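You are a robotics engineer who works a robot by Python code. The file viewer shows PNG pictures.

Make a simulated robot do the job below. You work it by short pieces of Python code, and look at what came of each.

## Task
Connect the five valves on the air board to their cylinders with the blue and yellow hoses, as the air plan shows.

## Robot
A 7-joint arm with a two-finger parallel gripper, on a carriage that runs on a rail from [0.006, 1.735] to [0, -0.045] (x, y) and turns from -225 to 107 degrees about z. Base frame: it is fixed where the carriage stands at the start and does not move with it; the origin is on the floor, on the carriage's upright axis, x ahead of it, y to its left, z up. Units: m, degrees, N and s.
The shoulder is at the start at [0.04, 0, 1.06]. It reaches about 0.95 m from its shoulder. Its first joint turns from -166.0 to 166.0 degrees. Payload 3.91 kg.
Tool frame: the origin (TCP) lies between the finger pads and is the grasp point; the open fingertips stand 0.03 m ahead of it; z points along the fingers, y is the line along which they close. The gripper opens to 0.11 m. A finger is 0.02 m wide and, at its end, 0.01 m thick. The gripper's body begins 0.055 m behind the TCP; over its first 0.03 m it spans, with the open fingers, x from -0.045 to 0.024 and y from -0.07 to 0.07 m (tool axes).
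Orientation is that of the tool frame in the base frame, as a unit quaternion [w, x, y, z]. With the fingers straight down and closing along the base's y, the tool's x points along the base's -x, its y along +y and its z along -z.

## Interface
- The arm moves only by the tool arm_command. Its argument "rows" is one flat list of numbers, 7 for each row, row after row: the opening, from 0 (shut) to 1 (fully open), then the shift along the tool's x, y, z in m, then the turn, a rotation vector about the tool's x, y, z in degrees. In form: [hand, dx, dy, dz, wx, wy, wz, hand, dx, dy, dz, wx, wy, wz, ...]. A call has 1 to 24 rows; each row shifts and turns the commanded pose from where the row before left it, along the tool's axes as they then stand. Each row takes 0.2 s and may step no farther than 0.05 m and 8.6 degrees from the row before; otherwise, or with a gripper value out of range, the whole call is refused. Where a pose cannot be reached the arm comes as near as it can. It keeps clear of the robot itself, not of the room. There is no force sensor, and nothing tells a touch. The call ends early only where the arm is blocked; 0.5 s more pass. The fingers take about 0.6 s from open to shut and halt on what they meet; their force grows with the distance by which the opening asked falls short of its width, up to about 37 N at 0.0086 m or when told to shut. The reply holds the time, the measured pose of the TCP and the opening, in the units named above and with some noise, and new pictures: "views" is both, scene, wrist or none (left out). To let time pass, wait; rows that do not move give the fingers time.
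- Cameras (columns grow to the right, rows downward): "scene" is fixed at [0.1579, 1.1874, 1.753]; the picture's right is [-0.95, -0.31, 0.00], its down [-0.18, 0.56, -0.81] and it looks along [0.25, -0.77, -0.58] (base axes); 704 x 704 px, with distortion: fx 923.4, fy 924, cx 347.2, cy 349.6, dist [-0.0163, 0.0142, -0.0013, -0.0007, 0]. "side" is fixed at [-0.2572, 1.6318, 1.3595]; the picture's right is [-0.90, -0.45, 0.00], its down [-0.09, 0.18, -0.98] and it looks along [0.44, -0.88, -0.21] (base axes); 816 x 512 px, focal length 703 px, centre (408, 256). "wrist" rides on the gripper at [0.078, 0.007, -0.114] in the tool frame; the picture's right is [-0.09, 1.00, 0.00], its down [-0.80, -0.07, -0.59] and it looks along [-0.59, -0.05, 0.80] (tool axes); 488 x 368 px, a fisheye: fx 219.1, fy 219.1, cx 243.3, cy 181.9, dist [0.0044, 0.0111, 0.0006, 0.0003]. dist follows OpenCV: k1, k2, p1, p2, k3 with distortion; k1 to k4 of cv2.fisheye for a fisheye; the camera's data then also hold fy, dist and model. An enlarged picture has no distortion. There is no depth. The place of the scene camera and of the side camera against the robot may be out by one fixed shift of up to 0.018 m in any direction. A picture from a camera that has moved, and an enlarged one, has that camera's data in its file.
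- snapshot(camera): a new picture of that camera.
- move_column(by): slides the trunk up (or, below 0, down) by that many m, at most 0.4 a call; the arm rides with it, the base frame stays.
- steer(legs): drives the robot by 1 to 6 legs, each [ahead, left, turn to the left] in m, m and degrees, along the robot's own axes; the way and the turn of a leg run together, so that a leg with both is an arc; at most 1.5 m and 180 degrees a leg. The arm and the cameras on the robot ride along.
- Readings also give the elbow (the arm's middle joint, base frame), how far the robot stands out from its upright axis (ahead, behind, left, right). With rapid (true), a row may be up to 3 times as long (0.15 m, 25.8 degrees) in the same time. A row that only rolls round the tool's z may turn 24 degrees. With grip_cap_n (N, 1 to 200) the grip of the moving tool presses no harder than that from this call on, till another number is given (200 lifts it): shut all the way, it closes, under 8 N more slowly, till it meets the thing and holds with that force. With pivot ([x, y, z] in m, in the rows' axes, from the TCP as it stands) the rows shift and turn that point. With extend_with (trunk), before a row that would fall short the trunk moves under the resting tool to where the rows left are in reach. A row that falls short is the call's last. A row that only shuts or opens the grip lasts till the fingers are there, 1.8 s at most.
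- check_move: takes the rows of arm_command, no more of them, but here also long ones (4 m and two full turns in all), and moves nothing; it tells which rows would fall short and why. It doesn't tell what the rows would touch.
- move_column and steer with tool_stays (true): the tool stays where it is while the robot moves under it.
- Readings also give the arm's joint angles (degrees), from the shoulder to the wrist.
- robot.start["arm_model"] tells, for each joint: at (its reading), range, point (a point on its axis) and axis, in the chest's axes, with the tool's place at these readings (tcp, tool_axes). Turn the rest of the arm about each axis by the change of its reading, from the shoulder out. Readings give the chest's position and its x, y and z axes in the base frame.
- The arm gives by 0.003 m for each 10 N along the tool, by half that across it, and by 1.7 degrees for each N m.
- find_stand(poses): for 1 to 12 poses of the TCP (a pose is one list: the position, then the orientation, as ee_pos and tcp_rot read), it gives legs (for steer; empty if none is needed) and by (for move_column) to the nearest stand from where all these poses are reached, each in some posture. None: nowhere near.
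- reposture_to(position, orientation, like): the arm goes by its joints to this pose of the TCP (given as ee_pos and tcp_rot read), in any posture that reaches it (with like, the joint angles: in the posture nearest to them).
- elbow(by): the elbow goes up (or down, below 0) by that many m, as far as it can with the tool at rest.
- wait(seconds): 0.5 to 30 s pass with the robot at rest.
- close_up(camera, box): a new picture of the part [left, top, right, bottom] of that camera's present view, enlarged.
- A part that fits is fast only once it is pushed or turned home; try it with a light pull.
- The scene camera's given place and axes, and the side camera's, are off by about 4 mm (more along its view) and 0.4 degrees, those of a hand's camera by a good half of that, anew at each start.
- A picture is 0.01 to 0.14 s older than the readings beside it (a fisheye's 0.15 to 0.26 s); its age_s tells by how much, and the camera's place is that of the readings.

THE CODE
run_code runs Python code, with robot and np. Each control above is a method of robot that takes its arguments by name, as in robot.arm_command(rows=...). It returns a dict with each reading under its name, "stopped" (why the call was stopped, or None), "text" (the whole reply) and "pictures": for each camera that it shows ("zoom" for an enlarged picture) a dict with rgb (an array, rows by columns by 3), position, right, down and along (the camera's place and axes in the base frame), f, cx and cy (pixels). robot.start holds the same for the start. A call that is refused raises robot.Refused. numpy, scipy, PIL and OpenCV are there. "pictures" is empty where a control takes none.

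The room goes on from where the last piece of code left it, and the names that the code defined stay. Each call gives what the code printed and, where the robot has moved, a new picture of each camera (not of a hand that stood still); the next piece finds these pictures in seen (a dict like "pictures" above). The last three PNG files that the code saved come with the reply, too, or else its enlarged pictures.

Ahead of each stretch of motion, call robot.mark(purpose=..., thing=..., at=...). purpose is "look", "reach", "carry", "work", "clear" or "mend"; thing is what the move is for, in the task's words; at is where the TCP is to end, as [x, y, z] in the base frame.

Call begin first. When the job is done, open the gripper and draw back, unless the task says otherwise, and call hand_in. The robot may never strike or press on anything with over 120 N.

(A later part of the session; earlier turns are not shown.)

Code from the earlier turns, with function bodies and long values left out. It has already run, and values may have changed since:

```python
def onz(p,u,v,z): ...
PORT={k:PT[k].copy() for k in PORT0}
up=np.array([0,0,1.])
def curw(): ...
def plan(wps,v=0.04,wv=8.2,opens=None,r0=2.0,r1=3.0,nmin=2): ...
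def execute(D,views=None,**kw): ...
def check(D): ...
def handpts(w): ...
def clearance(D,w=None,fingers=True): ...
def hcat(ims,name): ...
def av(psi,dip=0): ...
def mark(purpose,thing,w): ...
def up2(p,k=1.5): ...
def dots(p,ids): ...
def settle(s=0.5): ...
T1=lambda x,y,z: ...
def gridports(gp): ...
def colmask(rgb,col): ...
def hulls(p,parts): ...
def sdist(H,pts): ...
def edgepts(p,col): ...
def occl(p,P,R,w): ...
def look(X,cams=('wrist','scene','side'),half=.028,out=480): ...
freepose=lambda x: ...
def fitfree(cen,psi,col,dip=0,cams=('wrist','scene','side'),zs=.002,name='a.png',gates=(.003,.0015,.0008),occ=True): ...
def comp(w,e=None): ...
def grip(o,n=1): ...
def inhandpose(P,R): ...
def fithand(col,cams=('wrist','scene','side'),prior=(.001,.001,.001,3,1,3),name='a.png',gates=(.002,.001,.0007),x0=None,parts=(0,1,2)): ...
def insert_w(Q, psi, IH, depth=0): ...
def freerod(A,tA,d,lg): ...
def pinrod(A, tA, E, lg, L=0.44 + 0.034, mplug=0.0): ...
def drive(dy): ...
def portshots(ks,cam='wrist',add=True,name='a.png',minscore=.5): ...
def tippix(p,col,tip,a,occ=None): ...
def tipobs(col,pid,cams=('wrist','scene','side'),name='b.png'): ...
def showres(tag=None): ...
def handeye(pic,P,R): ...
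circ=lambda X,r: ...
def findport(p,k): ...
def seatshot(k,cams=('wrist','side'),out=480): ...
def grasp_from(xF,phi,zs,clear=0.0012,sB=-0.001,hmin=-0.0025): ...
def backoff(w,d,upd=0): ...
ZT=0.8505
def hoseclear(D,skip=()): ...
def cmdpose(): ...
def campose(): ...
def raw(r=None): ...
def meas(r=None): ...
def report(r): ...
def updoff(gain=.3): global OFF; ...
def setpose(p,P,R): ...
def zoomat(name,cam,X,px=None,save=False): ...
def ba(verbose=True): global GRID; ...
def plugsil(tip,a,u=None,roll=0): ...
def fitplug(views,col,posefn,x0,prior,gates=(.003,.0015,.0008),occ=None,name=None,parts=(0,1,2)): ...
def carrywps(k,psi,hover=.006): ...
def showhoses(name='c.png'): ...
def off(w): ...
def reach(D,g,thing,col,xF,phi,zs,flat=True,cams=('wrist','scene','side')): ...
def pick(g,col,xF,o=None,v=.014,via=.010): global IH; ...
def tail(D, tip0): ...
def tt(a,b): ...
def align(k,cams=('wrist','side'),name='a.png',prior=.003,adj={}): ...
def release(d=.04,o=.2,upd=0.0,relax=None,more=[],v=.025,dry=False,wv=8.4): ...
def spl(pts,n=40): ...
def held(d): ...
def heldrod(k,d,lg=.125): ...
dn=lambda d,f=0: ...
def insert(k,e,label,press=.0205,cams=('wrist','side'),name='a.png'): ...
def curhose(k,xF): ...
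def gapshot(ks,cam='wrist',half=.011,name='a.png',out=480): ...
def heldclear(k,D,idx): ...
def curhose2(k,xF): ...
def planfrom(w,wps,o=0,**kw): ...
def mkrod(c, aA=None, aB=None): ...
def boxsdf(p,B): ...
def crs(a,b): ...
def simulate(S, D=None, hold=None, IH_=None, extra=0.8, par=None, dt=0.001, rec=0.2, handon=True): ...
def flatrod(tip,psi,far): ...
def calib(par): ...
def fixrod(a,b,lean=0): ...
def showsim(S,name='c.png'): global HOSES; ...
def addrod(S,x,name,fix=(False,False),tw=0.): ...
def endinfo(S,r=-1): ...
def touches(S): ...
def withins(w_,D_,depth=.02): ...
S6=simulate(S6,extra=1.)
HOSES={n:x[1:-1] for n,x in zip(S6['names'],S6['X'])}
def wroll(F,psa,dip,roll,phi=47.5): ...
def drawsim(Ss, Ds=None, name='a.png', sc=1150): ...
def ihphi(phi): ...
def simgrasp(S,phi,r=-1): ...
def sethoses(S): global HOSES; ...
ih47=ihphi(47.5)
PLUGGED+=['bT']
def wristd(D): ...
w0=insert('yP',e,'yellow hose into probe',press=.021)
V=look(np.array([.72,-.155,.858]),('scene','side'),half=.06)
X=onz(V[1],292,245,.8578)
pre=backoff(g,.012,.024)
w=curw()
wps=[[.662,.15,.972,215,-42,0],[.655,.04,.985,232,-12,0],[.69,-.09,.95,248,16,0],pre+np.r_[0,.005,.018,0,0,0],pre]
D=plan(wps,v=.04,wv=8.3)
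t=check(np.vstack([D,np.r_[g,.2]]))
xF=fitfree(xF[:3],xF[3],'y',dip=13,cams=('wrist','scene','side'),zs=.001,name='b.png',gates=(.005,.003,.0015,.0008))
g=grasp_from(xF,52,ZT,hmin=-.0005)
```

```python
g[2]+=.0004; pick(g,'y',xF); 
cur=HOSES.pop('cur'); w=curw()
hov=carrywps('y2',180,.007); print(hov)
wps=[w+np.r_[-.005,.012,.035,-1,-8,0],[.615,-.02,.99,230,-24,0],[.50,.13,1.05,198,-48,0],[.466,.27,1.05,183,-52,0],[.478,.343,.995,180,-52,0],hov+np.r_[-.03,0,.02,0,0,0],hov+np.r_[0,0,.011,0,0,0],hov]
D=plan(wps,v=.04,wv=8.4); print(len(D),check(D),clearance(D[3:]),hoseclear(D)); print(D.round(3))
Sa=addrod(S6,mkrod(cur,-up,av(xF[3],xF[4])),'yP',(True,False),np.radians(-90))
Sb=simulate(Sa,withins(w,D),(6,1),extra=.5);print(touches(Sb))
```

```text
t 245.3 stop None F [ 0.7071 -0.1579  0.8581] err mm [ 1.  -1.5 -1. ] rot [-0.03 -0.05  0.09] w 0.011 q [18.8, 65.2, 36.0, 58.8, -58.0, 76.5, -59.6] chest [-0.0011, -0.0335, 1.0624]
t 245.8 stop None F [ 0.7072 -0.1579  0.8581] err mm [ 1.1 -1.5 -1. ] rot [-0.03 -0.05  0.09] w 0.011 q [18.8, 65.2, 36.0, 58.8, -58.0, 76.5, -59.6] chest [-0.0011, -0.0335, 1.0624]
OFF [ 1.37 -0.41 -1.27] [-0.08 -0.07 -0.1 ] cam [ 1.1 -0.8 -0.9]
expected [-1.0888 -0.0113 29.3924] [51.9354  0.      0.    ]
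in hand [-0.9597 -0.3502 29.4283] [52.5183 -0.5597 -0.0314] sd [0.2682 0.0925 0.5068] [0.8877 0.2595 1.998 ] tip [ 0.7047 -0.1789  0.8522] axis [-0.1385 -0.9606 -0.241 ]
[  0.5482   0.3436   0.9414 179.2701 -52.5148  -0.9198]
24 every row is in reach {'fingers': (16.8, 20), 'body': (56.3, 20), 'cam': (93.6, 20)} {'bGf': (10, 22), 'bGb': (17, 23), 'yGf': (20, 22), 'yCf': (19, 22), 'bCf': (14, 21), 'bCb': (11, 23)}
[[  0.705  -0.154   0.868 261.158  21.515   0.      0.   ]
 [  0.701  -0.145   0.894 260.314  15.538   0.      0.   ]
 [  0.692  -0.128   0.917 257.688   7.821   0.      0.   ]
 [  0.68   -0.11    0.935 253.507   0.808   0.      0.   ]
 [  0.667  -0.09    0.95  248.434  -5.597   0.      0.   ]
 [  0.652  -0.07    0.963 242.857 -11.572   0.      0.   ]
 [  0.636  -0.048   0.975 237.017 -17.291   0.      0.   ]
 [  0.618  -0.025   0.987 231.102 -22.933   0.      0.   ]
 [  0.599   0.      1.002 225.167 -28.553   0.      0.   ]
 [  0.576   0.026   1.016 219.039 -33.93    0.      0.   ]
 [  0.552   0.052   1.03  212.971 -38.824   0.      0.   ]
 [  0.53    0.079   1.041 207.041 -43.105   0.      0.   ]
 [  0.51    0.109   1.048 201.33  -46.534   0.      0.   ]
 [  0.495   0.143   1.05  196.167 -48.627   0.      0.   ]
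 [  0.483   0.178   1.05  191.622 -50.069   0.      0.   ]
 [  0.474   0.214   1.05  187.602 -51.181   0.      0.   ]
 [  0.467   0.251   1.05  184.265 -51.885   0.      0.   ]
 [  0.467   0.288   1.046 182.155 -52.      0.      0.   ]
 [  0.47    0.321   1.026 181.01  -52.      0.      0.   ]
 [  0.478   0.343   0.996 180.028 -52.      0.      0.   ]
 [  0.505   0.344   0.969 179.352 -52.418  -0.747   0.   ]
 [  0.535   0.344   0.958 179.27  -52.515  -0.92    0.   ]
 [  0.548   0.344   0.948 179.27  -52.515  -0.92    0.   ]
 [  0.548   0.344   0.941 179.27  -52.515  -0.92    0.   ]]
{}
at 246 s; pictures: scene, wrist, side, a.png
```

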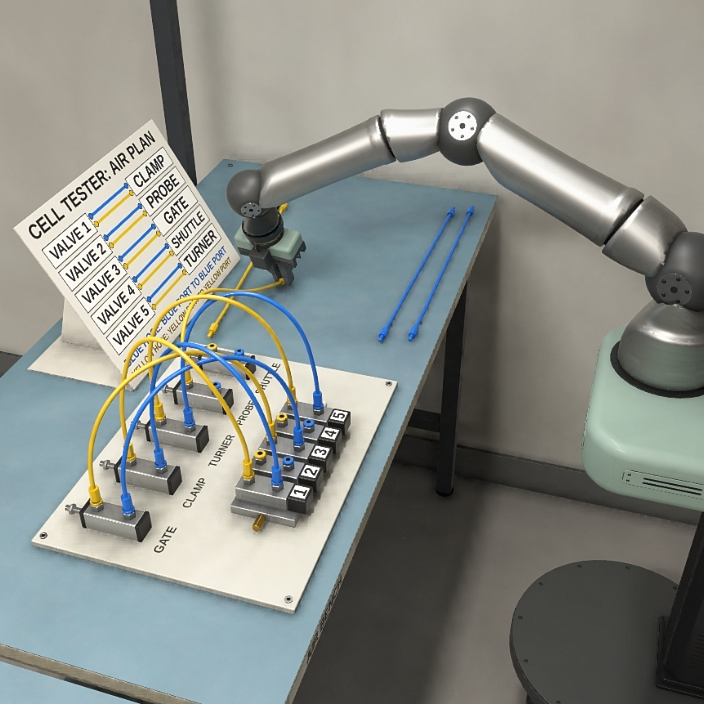

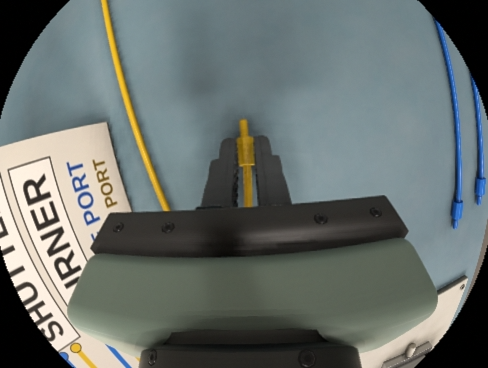

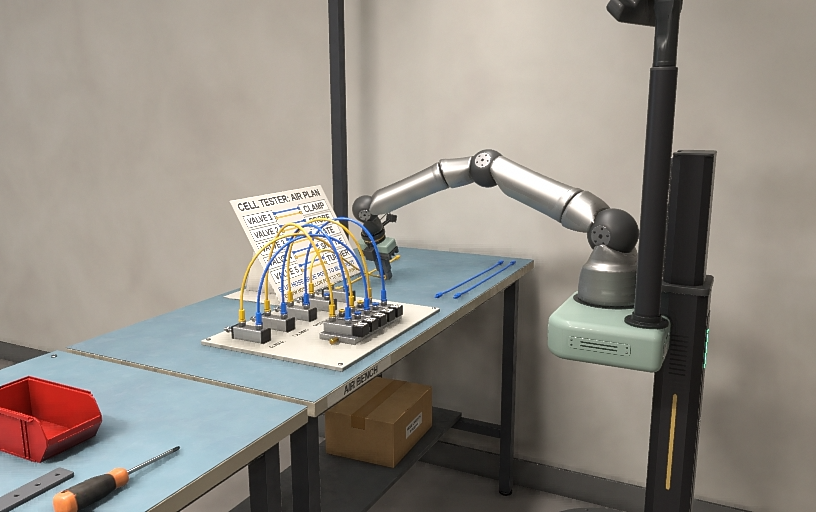

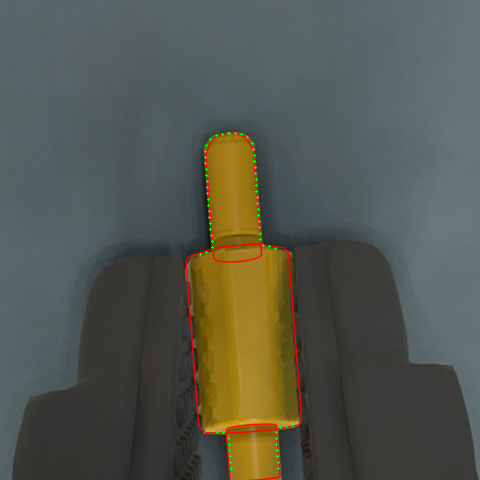

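```python
wps=[w+np.r_[-.005,.012,.035,-1,-8,0],[.615,-.02,.99,230,-24,0],[.50,.13,1.05,198,-48,0],[.466,.27,1.05,183,-52,0],[.472,.338,1.01,179.6,-52.4,-.6],[.487,.3445,.978,*hov[3:]]]
D=plan(wps,v=.037,wv=8.3); t=check(np.vstack([D,np.r_[hov,0],np.r_[hov-[0,0,.028,0,0,0],0]])); print(len(D),t,clearance(D[3:]),hoseclear(D)); assert 'every row' in t and len(D)<=24
mark('carry','yellow hose free end',hov);execute(D)
Sb=simulate(Sa,np.vstack([np.r_[w,0],D]),(6,1),extra=.6);sv=HOSES;showsim(Sb);HOSES=sv
```

```text
23 every row is in reach {'fingers': (47.8, 19), 'body': (126.0, 19), 'cam': (151.7, 19)} {'bGf': (26, 22), 'bCf': (24, 22)}
t 251.4 stop None F [0.4894 0.3452 0.9754] err mm [ 2.4  0.7 -2.6] rot [-0.1  -0.35 -0.16] w 0.011 q [-13.1, 40.3, 54.3, 114.7, 76.5, -67.9, -53.4] chest [-0.0005, -0.0331, 1.0609]
at 251 s; pictures: scene, wrist, side, c.png
```

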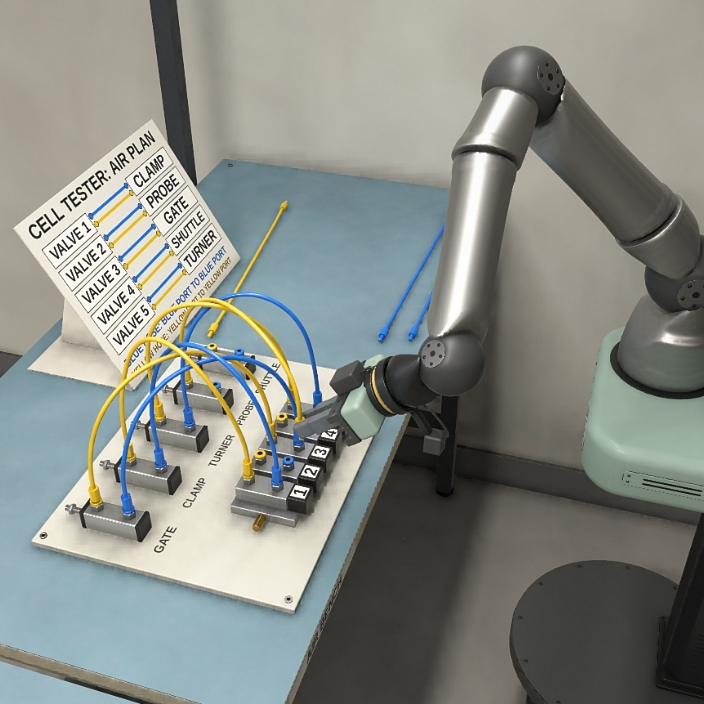

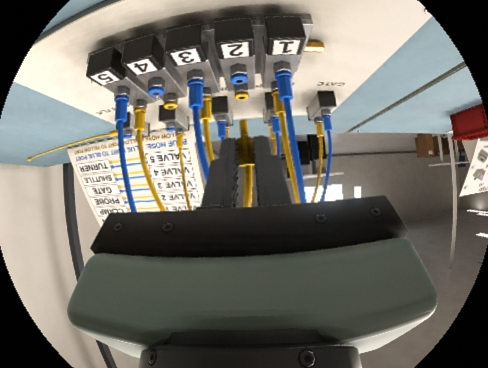

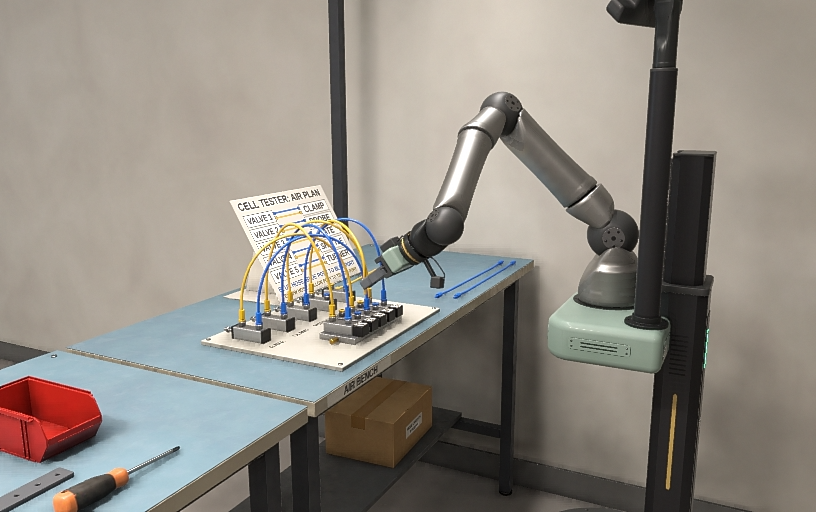

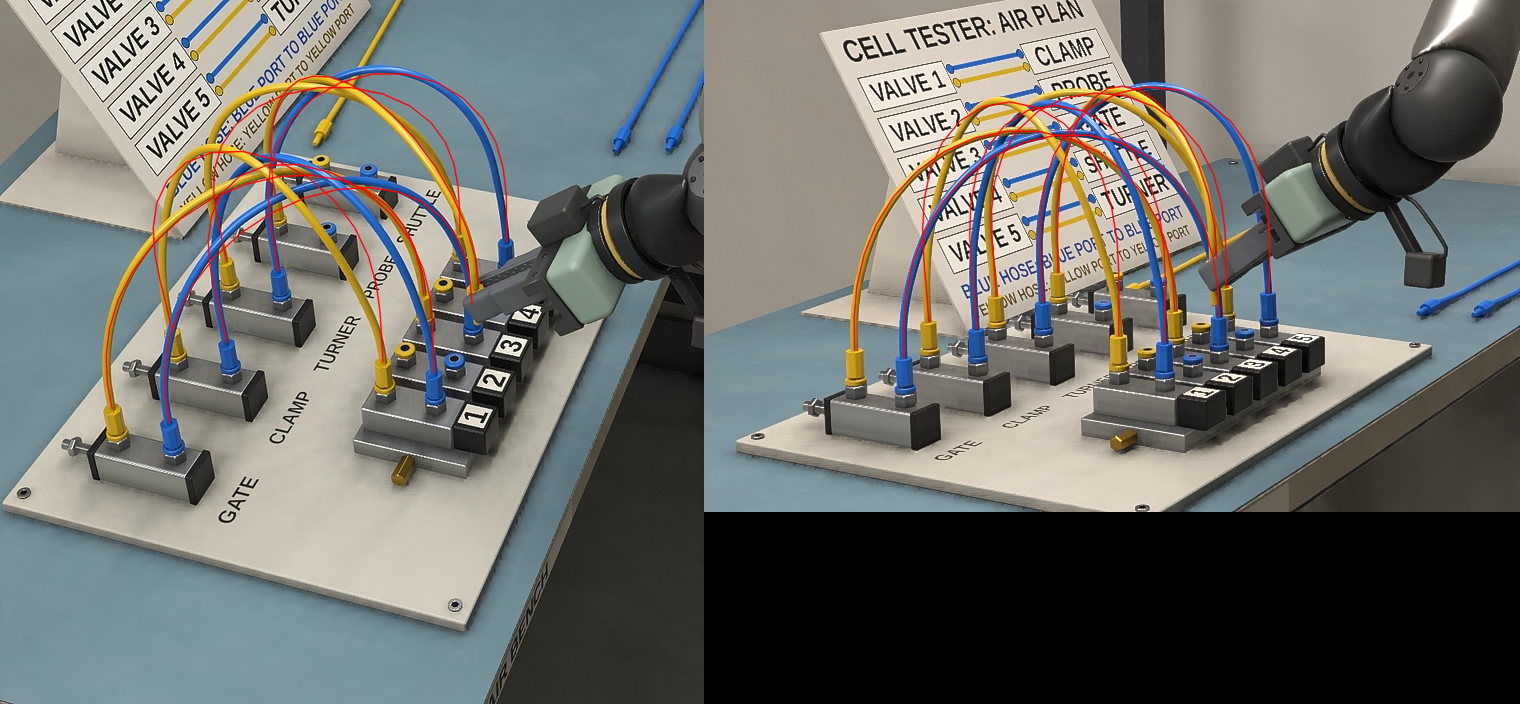

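```python
Dprev=np.vstack([np.r_[w,0],D])
hov=carrywps('y2',180,.007)
D=plan([hov+np.r_[-.028,0,.019,0,0,0],hov+np.r_[-.004,0,.009,0,0,0],hov],v=.018,r0=1.5,r1=2.5); t=check(D); print(len(D),t,clearance(D)); assert 'every row' in t
execute(D);settle();updoff()
Dall=np.vstack([Dprev,D])
e,rec=align('y2',cams=('wrist','side','scene'))
```

```text
7 every row is in reach {'fingers': (16.8, 6), 'body': (56.3, 6), 'cam': (93.6, 6)}
t 253.0 stop None F [0.55   0.345  0.9402] err mm [ 1.8  1.4 -1.2] rot [-0.1  -0.35 -0.16] w 0.011 q [-12.3, 47.2, 49.9, 108.0, 70.1, -64.6, -55.6] chest [-0.0005, -0.0331, 1.0609]
t 253.5 stop None F [0.5499 0.3449 0.9403] err mm [ 1.7  1.3 -1.1] rot [-0.1  -0.35 -0.16] w 0.011 q [-12.3, 47.2, 49.9, 108.0, 70.1, -64.6, -55.6] chest [-0.0005, -0.0331, 1.0609]
OFF [ 1.54 -0.03 -1.35] [-0.07 -0.14 -0.09] cam [ 2.4  0.  -1.9]
wrist port [-0.13  1.05] 0.92 tip [0.06 0.17] -0.06
side port [ 0.05 -0.23] 0.69 tip [-0.4   0.34] -0.07
scene port [-0.16 -0.07] 0.96 tip [-0.16  1.34] 0.00
predicted port-tip [-0.269  -0.2895 -6.9787] measured [-0.4439 -0.546  -6.1597] sd [0.1588 0.1169 0.2015] res [-0.1 -0.5  1.   0.7 -0.9 -0.1]
at 254 s; pictures: scene, wrist, side, a.png
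```

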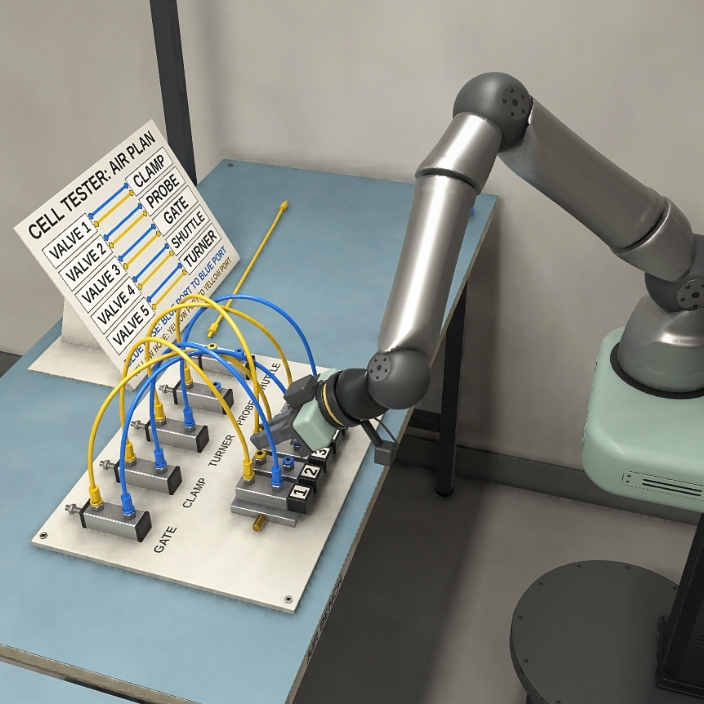

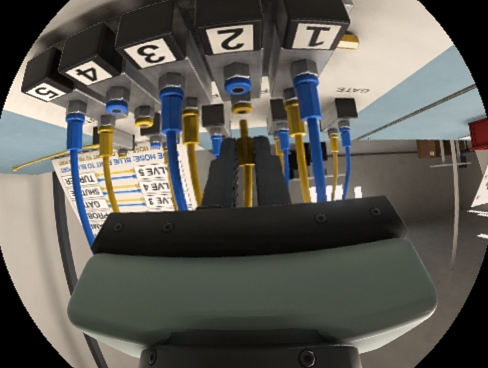

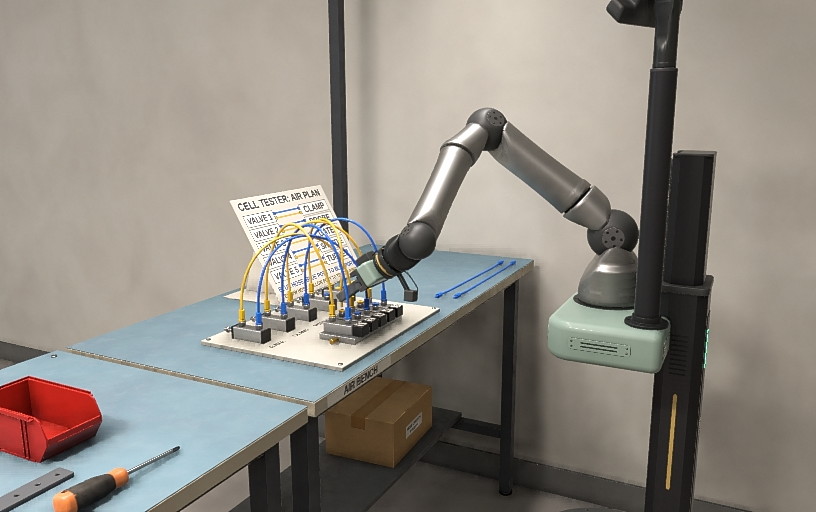

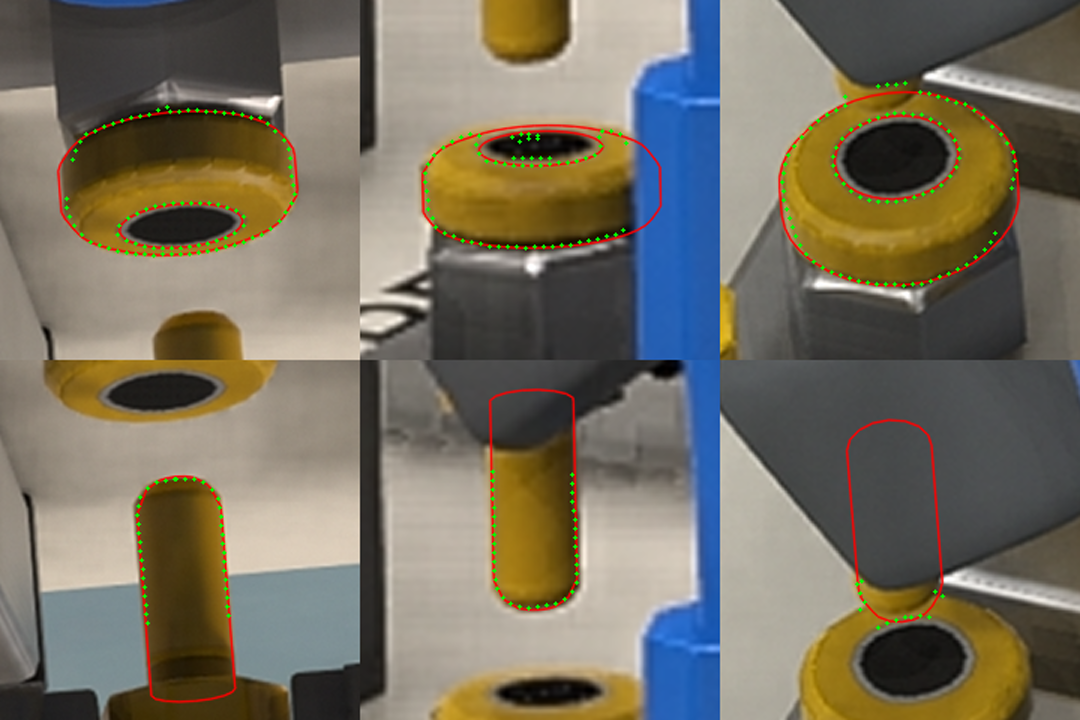

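```python
e[0]=-.0006
w0=insert('y2',e,'yellow hose into valve 2',press=.021)
gapshot(['y2','y3'],name='c.png')
```

```text
t 254.7 stop None F [0.5501 0.3439 0.9277] err mm [ 2.5  0.8 -0.5] rot [-0.05 -0.46 -0.  ] w 0.011 q [-13.0, 48.4, 48.9, 108.3, 68.5, -65.0, -53.9] chest [-0.0006, -0.0332, 1.0609]
t 256.2 stop None F [0.549  0.3439 0.9193] err mm [ 1.8  0.9 -4.7] rot [-0.1  -0.2  -0.16] w 0.011 q [-13.3, 48.9, 48.2, 108.3, 68.1, -64.7, -53.2] chest [-0.0001, -0.0329, 1.0605]
t 256.7 stop None F [0.5491 0.344  0.9193] err mm [ 1.9  1.  -4.7] rot [ 0.   -0.2   0.15] w 0.011 q [-13.3, 48.9, 48.2, 108.3, 68.1, -64.6, -53.3] chest [-0.0002, -0.0329, 1.0608]
pull deflection mm -3.5
y2 collar bottom, collar rim, shoulder 1.3, shoulder 2.8, plug top [[226.0, 56.0], [230.0, 114.0], [236.0, 194.0], [239.0, 228.0], [271.0, 645.0]]
y3 collar bottom, collar rim, shoulder 1.3, shoulder 2.8, plug top [[227.0, 57.0], [231.0, 116.0], [237.0, 195.0], [239.0, 229.0], [269.0, 646.0]]
at 257 s; pictures: scene, wrist, side, a.png, c.png
```

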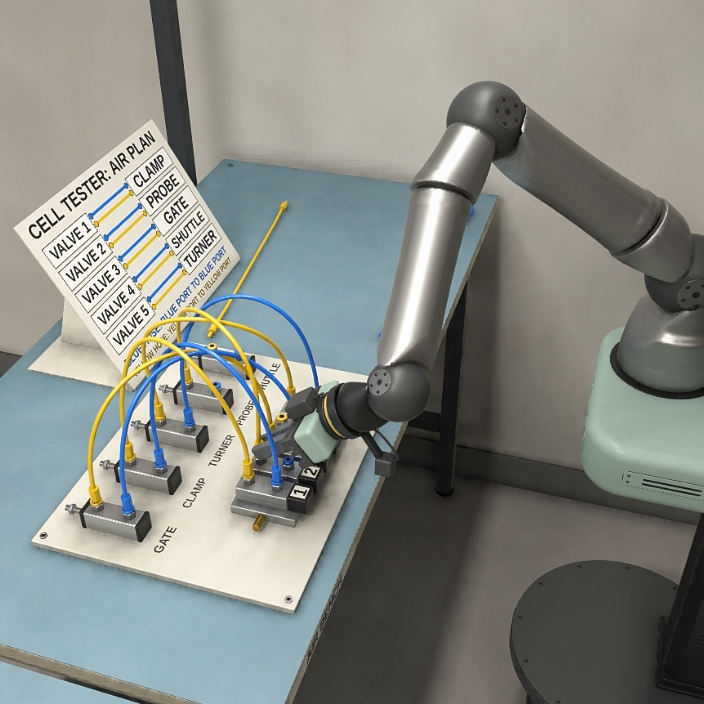

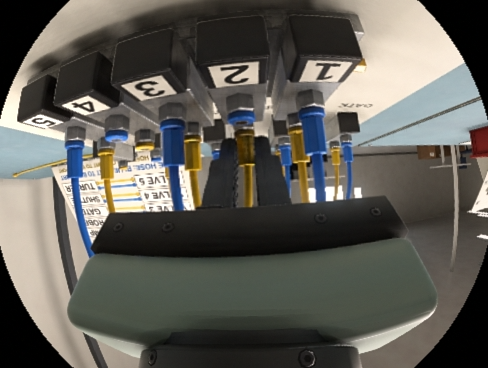

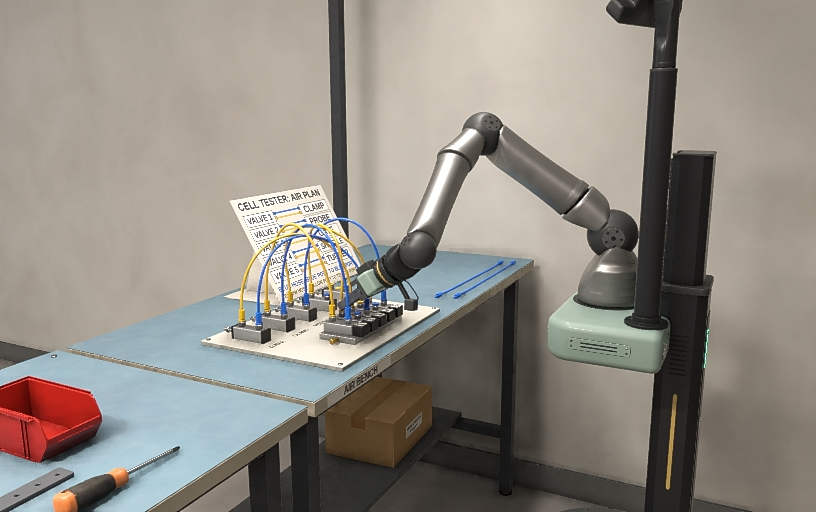

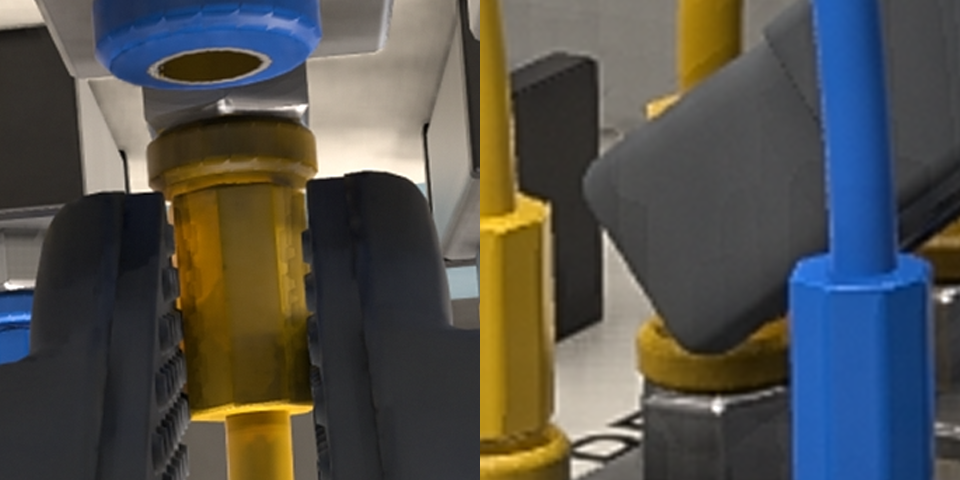

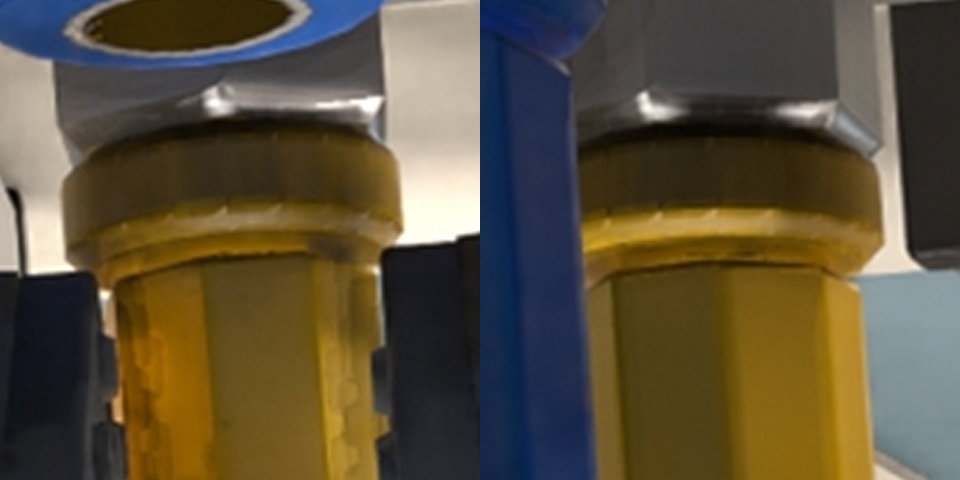

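```python
w=w0+np.r_[0,0,-.0138,0,0,0]
release(relax=w,d=.082,o=.18,v=.03,dry=True)
release(relax=w,d=.082,o=.18,v=.03); PLUGGED.append('y2')
DD=np.vstack([Dall]+[np.r_[w0+np.r_[0,0,-z,0,0,0],0] for z in (0,.005,.01,.0127)])
Sb=simulate(Sa,DD,(6,1),extra=.6);Sb['fix'][6]=True;S7=simulate(Sb,extra=.6);showsim(S7)
xF=fitfree([.4888,-.0465,.8565],90,'b',dip=0,cams=('scene','side'),zs=.0005,name='b.png',occ=False)
```

```text
7 every row is in reach {'fingers': (17.1, 0), 'body': (90.4, 0), 'cam': (115.5, 0)} {'bGf': (15, 0), 'yGf': (36, 0), 'yCf': (35, 0), 'bCf': (15, 0)}
t 258.6 stop None F [0.4833 0.3412 0.9691] err mm [ 0.8 -1.3 -2.2] rot [ 0.   -0.2   0.15] w 0.0202 q [-13.2, 40.3, 54.1, 115.8, 76.0, -68.0, -52.1] chest [-0.0005, -0.0331, 1.0597]
plug centre [ 0.4885 -0.0486  0.8563] psi,dip,roll [88.3124  0.3581 -0.4874] sd [0.3488 0.7869 0.3645] [0.432  0.457  2.7693]
at 259 s; pictures: scene, wrist, side, c.png, b.png
```

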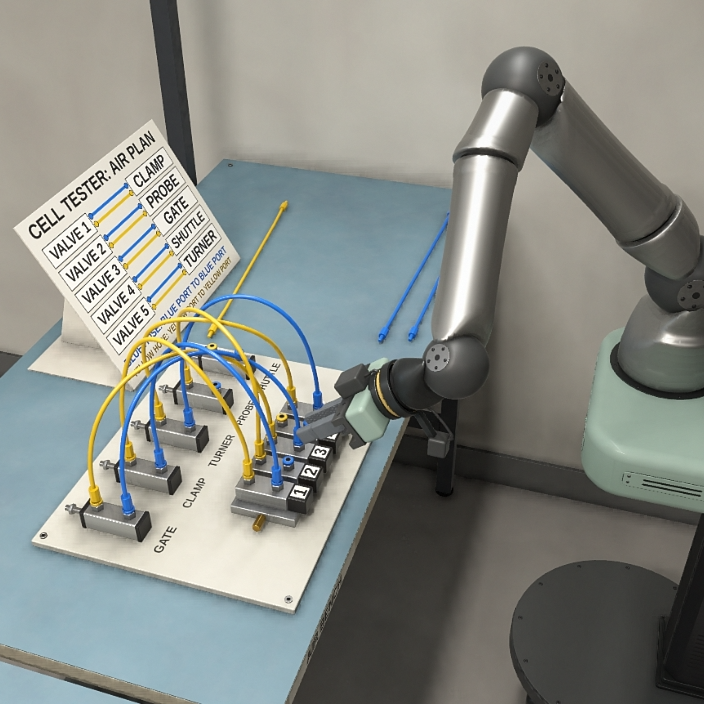

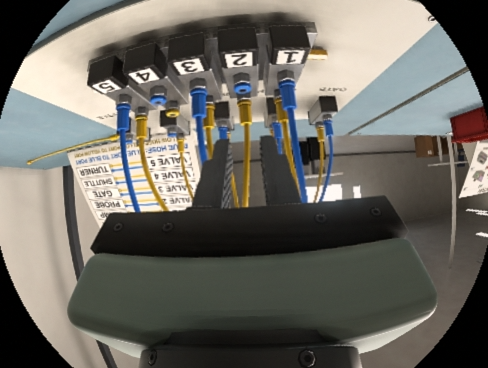

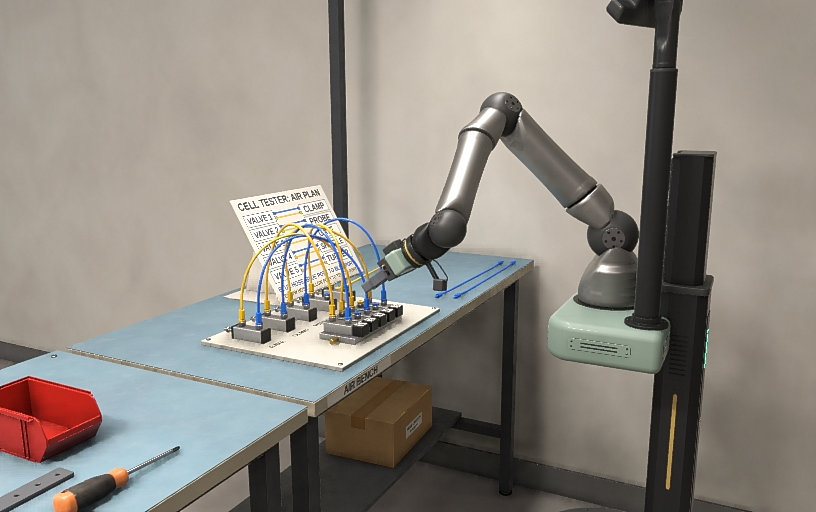

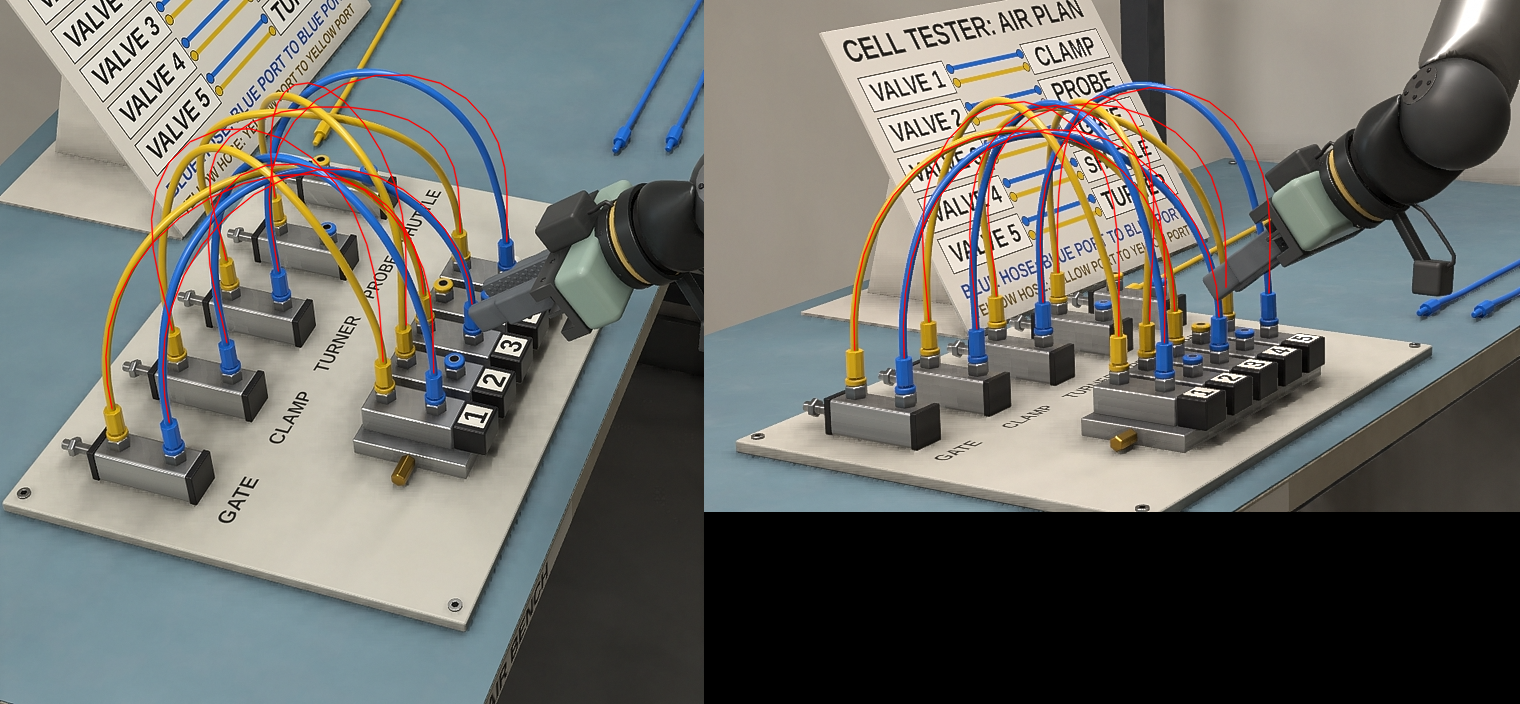

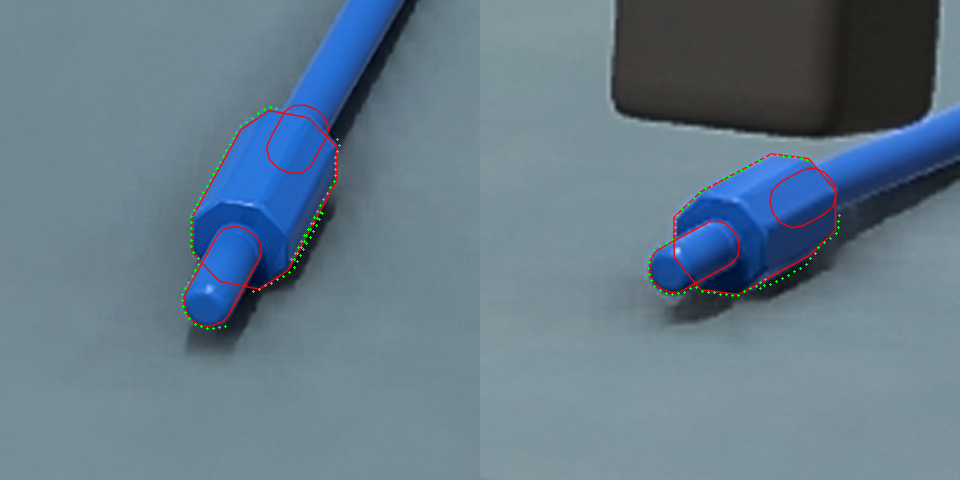

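```python
xF[4]=0;xF[2]=ZT+.006
g=grasp_from(xF,47,ZT,clear=.0008); pre=backoff(g,.012,.02); pre[3]+=5; print(g)
hv=insert_w(PORT['b2'],178,ih47,-.007)
def carry_b(wB,hv,x0=.455):
    return [wB+np.r_[-.001,.003,.03,2,-6,0],[(wB[0]+x0)/2,.04,.95,120,10,0],[x0-.003,.17,.985,160,-30,0],[x0+.003,hv[1]-.04,.985,177,-47,0],hv+np.r_[-.025,0,.026,0,0,0],hv+np.r_[0,0,.013,0,0,0],hv]
D2=planfrom(g,carry_b(g,hv),v=.035,wv=8.4)
for nm,wps in {'a':[[.463,.30,.985,178,-50,0],[.458,.17,.985,163,-32,0],[.475,.03,.955,122,10,0],pre],
 'b':[[.463,.30,.985,180,-52,0],[.46,.15,.985,175,-45,0],[.475,.02,.955,130,0,0],pre],
 'c':[[.463,.30,.985,180,-48,0],[.46,.15,.985,175,-22,0],[.475,.02,.955,130,18,0],pre]}.items():
    D=plan(wps,v=.04,wv=8.5,r0=2,r1=2.5,opens=[.18,.2,.2,.2]); print(nm,len(D),check(np.vstack([D,np.r_[g,.2]])),clearance(D),hoseclear(D)); print('   with carry:',check(np.vstack([D,np.r_[g,.2],D2])))
```

```text
hA 0.8
[ 0.4885 -0.0469  0.8581 88.3124 43.      0.    ]
a 19 every row is in reach {'fingers': (29.6, 18), 'body': (71.5, 18), 'cam': (155.2, 0)} {'bGf': (33, 0), 'bCf': (35, 0), 'bTf': (38, 4)}
   with carry: every row is in reach
b 22 every row is in reach {'fingers': (29.6, 21), 'body': (71.5, 21), 'cam': (154.3, 0)} {'bGf': (33, 0), 'bCf': (34, 0), 'bTf': (39, 3)}
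   with carry: every row is in reach
c 20 every row is in reach {'fingers': (29.6, 19), 'body': (71.5, 19), 'cam': (155.9, 0)} {'bGf': (33, 0), 'bCf': (34, 0), 'bTf': (37, 3)}
   with carry: every row is in reach
at 259 s; pictures: scene, wrist, side
```

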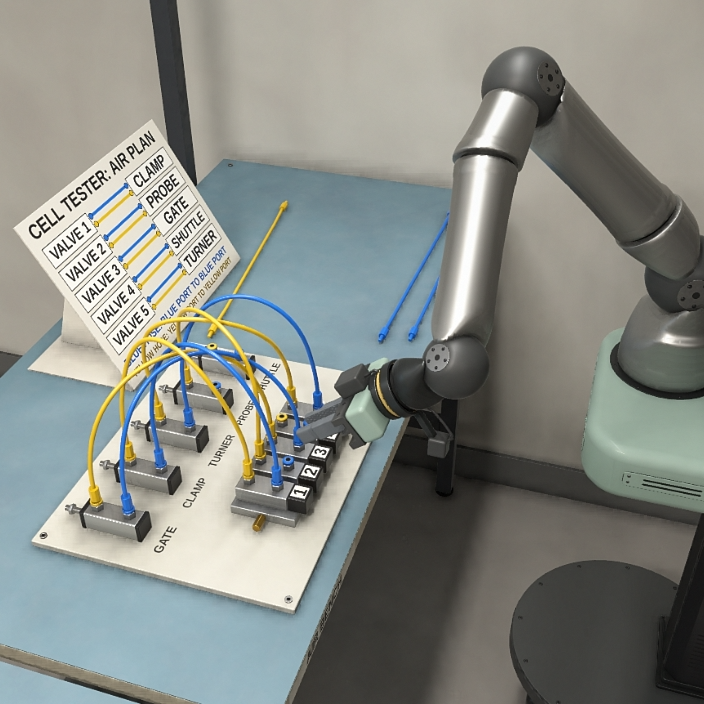

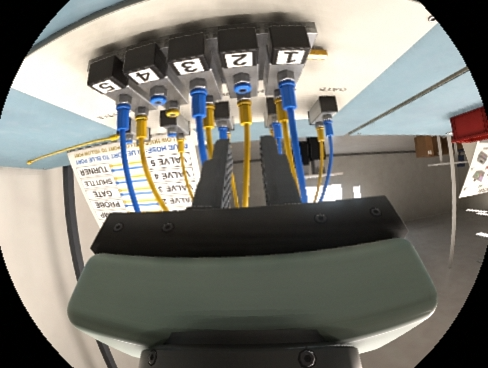

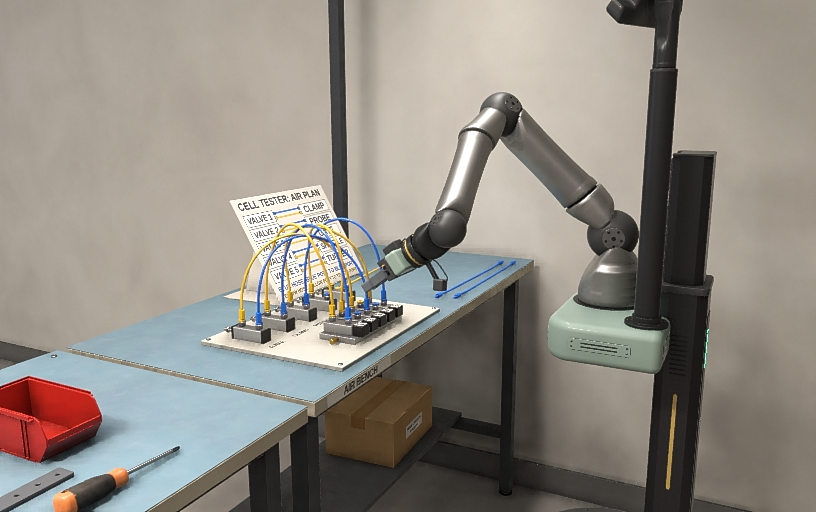

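```python
D=plan([[.463,.30,.985,178,-50,0],[.458,.17,.985,163,-32,0],[.475,.03,.955,122,10,0],pre],v=.04,wv=8.5,r0=2,r1=2.5,opens=[.18,.18,.18,.18])
xF,g=reach(D,g,'blue hose','b',xF,47,ZT); print(g)
```

```text
t 262.9 stop None F [ 0.4906 -0.0556  0.8862] err mm [ 2.3 -0.5 -0.7] rot [-0.1  -0.24 -0.27] w 0.0202 q [72.2, 74.2, 77.1, 108.7, 145.8, -57.4, -79.8] chest [-0.0005, -0.033, 1.0601]
t 263.4 stop None F [ 0.4903 -0.0554  0.8858] err mm [ 2.  -0.3 -1.1] rot [-0.1  -0.24 -0.27] w 0.0202 q [72.1, 74.2, 77.1, 108.8, 145.8, -57.4, -79.8] chest [-0.0005, -0.0331, 1.0601]
OFF [ 1.61 -0.13 -1.3 ] [-0.09 -0.17 -0.15] cam [ 1.7 -0.5 -1.4]
plug centre [ 0.489  -0.0494  0.856 ] psi,dip,roll [88.8445  0.2402  0.0005] sd [0.1925 0.2766 0.2311] [0.2368 0.3982 1.8025]
hA 0.8
[ 0.489  -0.0477  0.8581 88.8445 43.      0.    ]
at 263 s; pictures: scene, wrist, side, b.png
```

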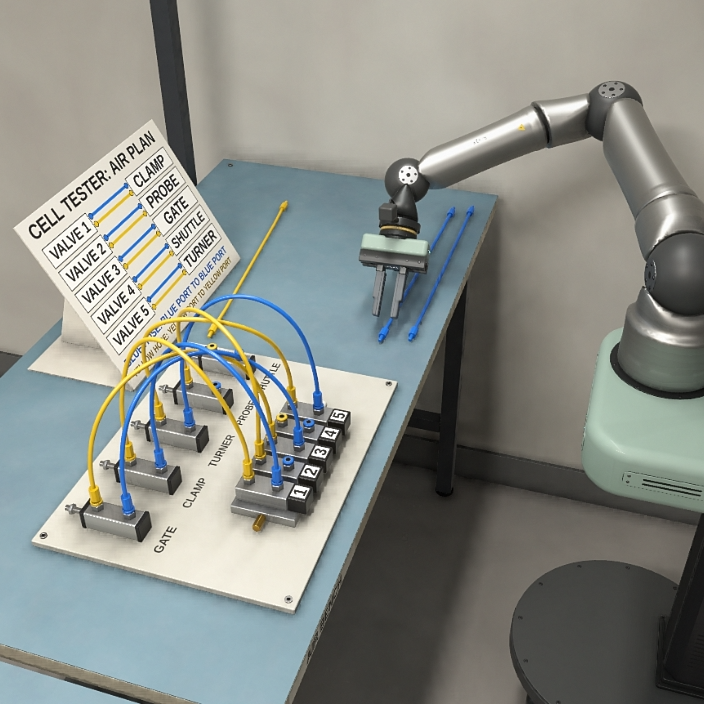

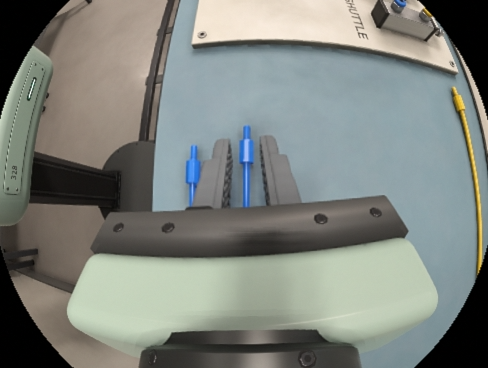

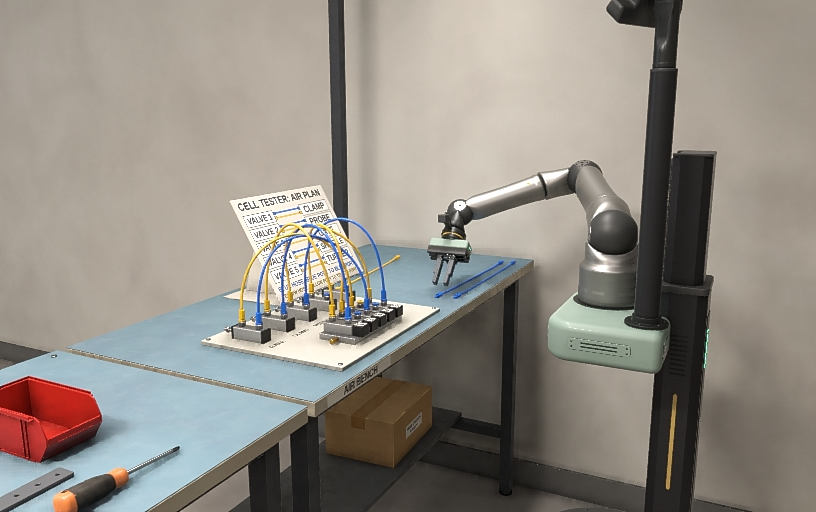

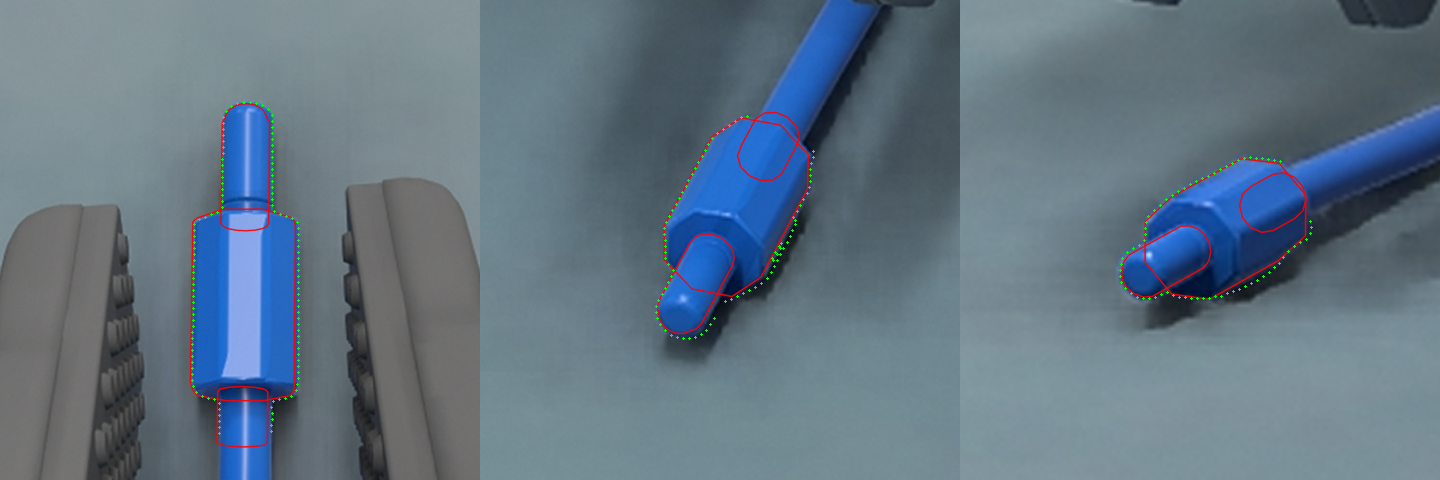

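```python
g[:3]-=av(g[3])*.0003; pick(g,'b',xF)
w=curw(); hov=carrywps('b2',178,.007)
D=plan(carry_b(w,hov),v=.034,wv=8.4); print(len(D),check(np.vstack([D,np.r_[hov-[0,0,.028,0,0,0],0]])),clearance(D[3:]),hoseclear(D)); print(D.round(3))
Sc=simulate(addrod(S7,flatrod((.4895,-.0255),89,(.4732,-.5306)),'bP'),withins(w,D),(7,0),extra=.5);Sc['fix'][7,0]=True;print(endinfo(Sc),touches(Sc))
```

```text
t 264.9 stop None F [ 0.4884 -0.0474  0.857 ] err mm [ 1.1  0.5 -2.4] rot [-0.21 -0.06 -0.  ] w 0.0108 q [72.2, 75.1, 74.1, 111.4, 143.4, -50.9, -76.7] chest [-0.0005, -0.0331, 1.0601]
t 265.4 stop None F [ 0.4884 -0.0474  0.857 ] err mm [ 1.1  0.5 -2.4] rot [-0.18 -0.09  0.07] w 0.0108 q [72.3, 75.1, 74.1, 111.4, 143.4, -50.9, -76.7] chest [-0.0005, -0.0331, 1.0601]
OFF [ 1.53 -0.05 -1.46] [-0.1  -0.15 -0.11] cam [ 1.5 -0.2 -1.6]
expected [-2.0141 -0.0206 30.08  ] [47.1001  0.      0.    ]
in hand [-1.9715 -0.2157 29.8082] [47.7746 -0.2013 -0.0104] sd [0.2747 0.0835 0.517 ] [0.8556 0.2269 1.9952] tip [ 0.4892 -0.0256  0.857 ] axis [0.0185 0.9998 0.0118]
22 every row is in reach {'fingers': (17.3, 18), 'body': (87.9, 18), 'cam': (120.9, 18)} {'bGf': (21, 21), 'yCf': (39, 20), 'bCf': (18, 20), 'bCb': (39, 21), 'yPf': (31, 20)}
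[[  0.487  -0.048   0.867  89.203  41.584   0.      0.   ]
 [  0.486  -0.045   0.89   90.905  36.873   0.      0.   ]
 [  0.484  -0.033   0.91   95.699  30.231   0.      0.   ]
 [  0.481  -0.016   0.924 101.767  24.687   0.      0.   ]
 [  0.477   0.004   0.935 108.247  19.622   0.      0.   ]
 [  0.474   0.024   0.943 114.743  14.58    0.      0.   ]
 [  0.471   0.043   0.951 120.901   9.133   0.      0.   ]
 [  0.467   0.06    0.958 126.792   3.394   0.      0.   ]
 [  0.464   0.076   0.965 132.634  -2.395   0.      0.   ]
 [  0.46    0.092   0.971 138.442  -8.218   0.      0.   ]
 [  0.457   0.109   0.977 144.228 -14.062   0.      0.   ]
 [  0.454   0.128   0.981 150.005 -19.916   0.      0.   ]
 [  0.453   0.15    0.984 155.786 -25.765   0.      0.   ]
 [  0.452   0.178   0.985 161.591 -31.591   0.      0.   ]
 [  0.453   0.212   0.985 167.256 -37.257   0.      0.   ]
 [  0.454   0.246   0.985 172.08  -42.082   0.      0.   ]
 [  0.456   0.281   0.985 175.701 -45.703   0.      0.   ]
 [  0.46    0.314   0.984 177.267 -47.266  -0.038   0.   ]
 [  0.476   0.341   0.971 177.742 -47.738  -0.272   0.   ]
 [  0.501   0.343   0.96  177.778 -47.774  -0.3     0.   ]
 [  0.507   0.343   0.947 177.778 -47.774  -0.3     0.   ]
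 [  0.507   0.343   0.941 177.778 -47.774  -0.3     0.   ]]
[0.551, -0.055, 0.853, 283.957, 14.358, -90.382] {}
at 265 s; pictures: scene, wrist, side, a.png
```

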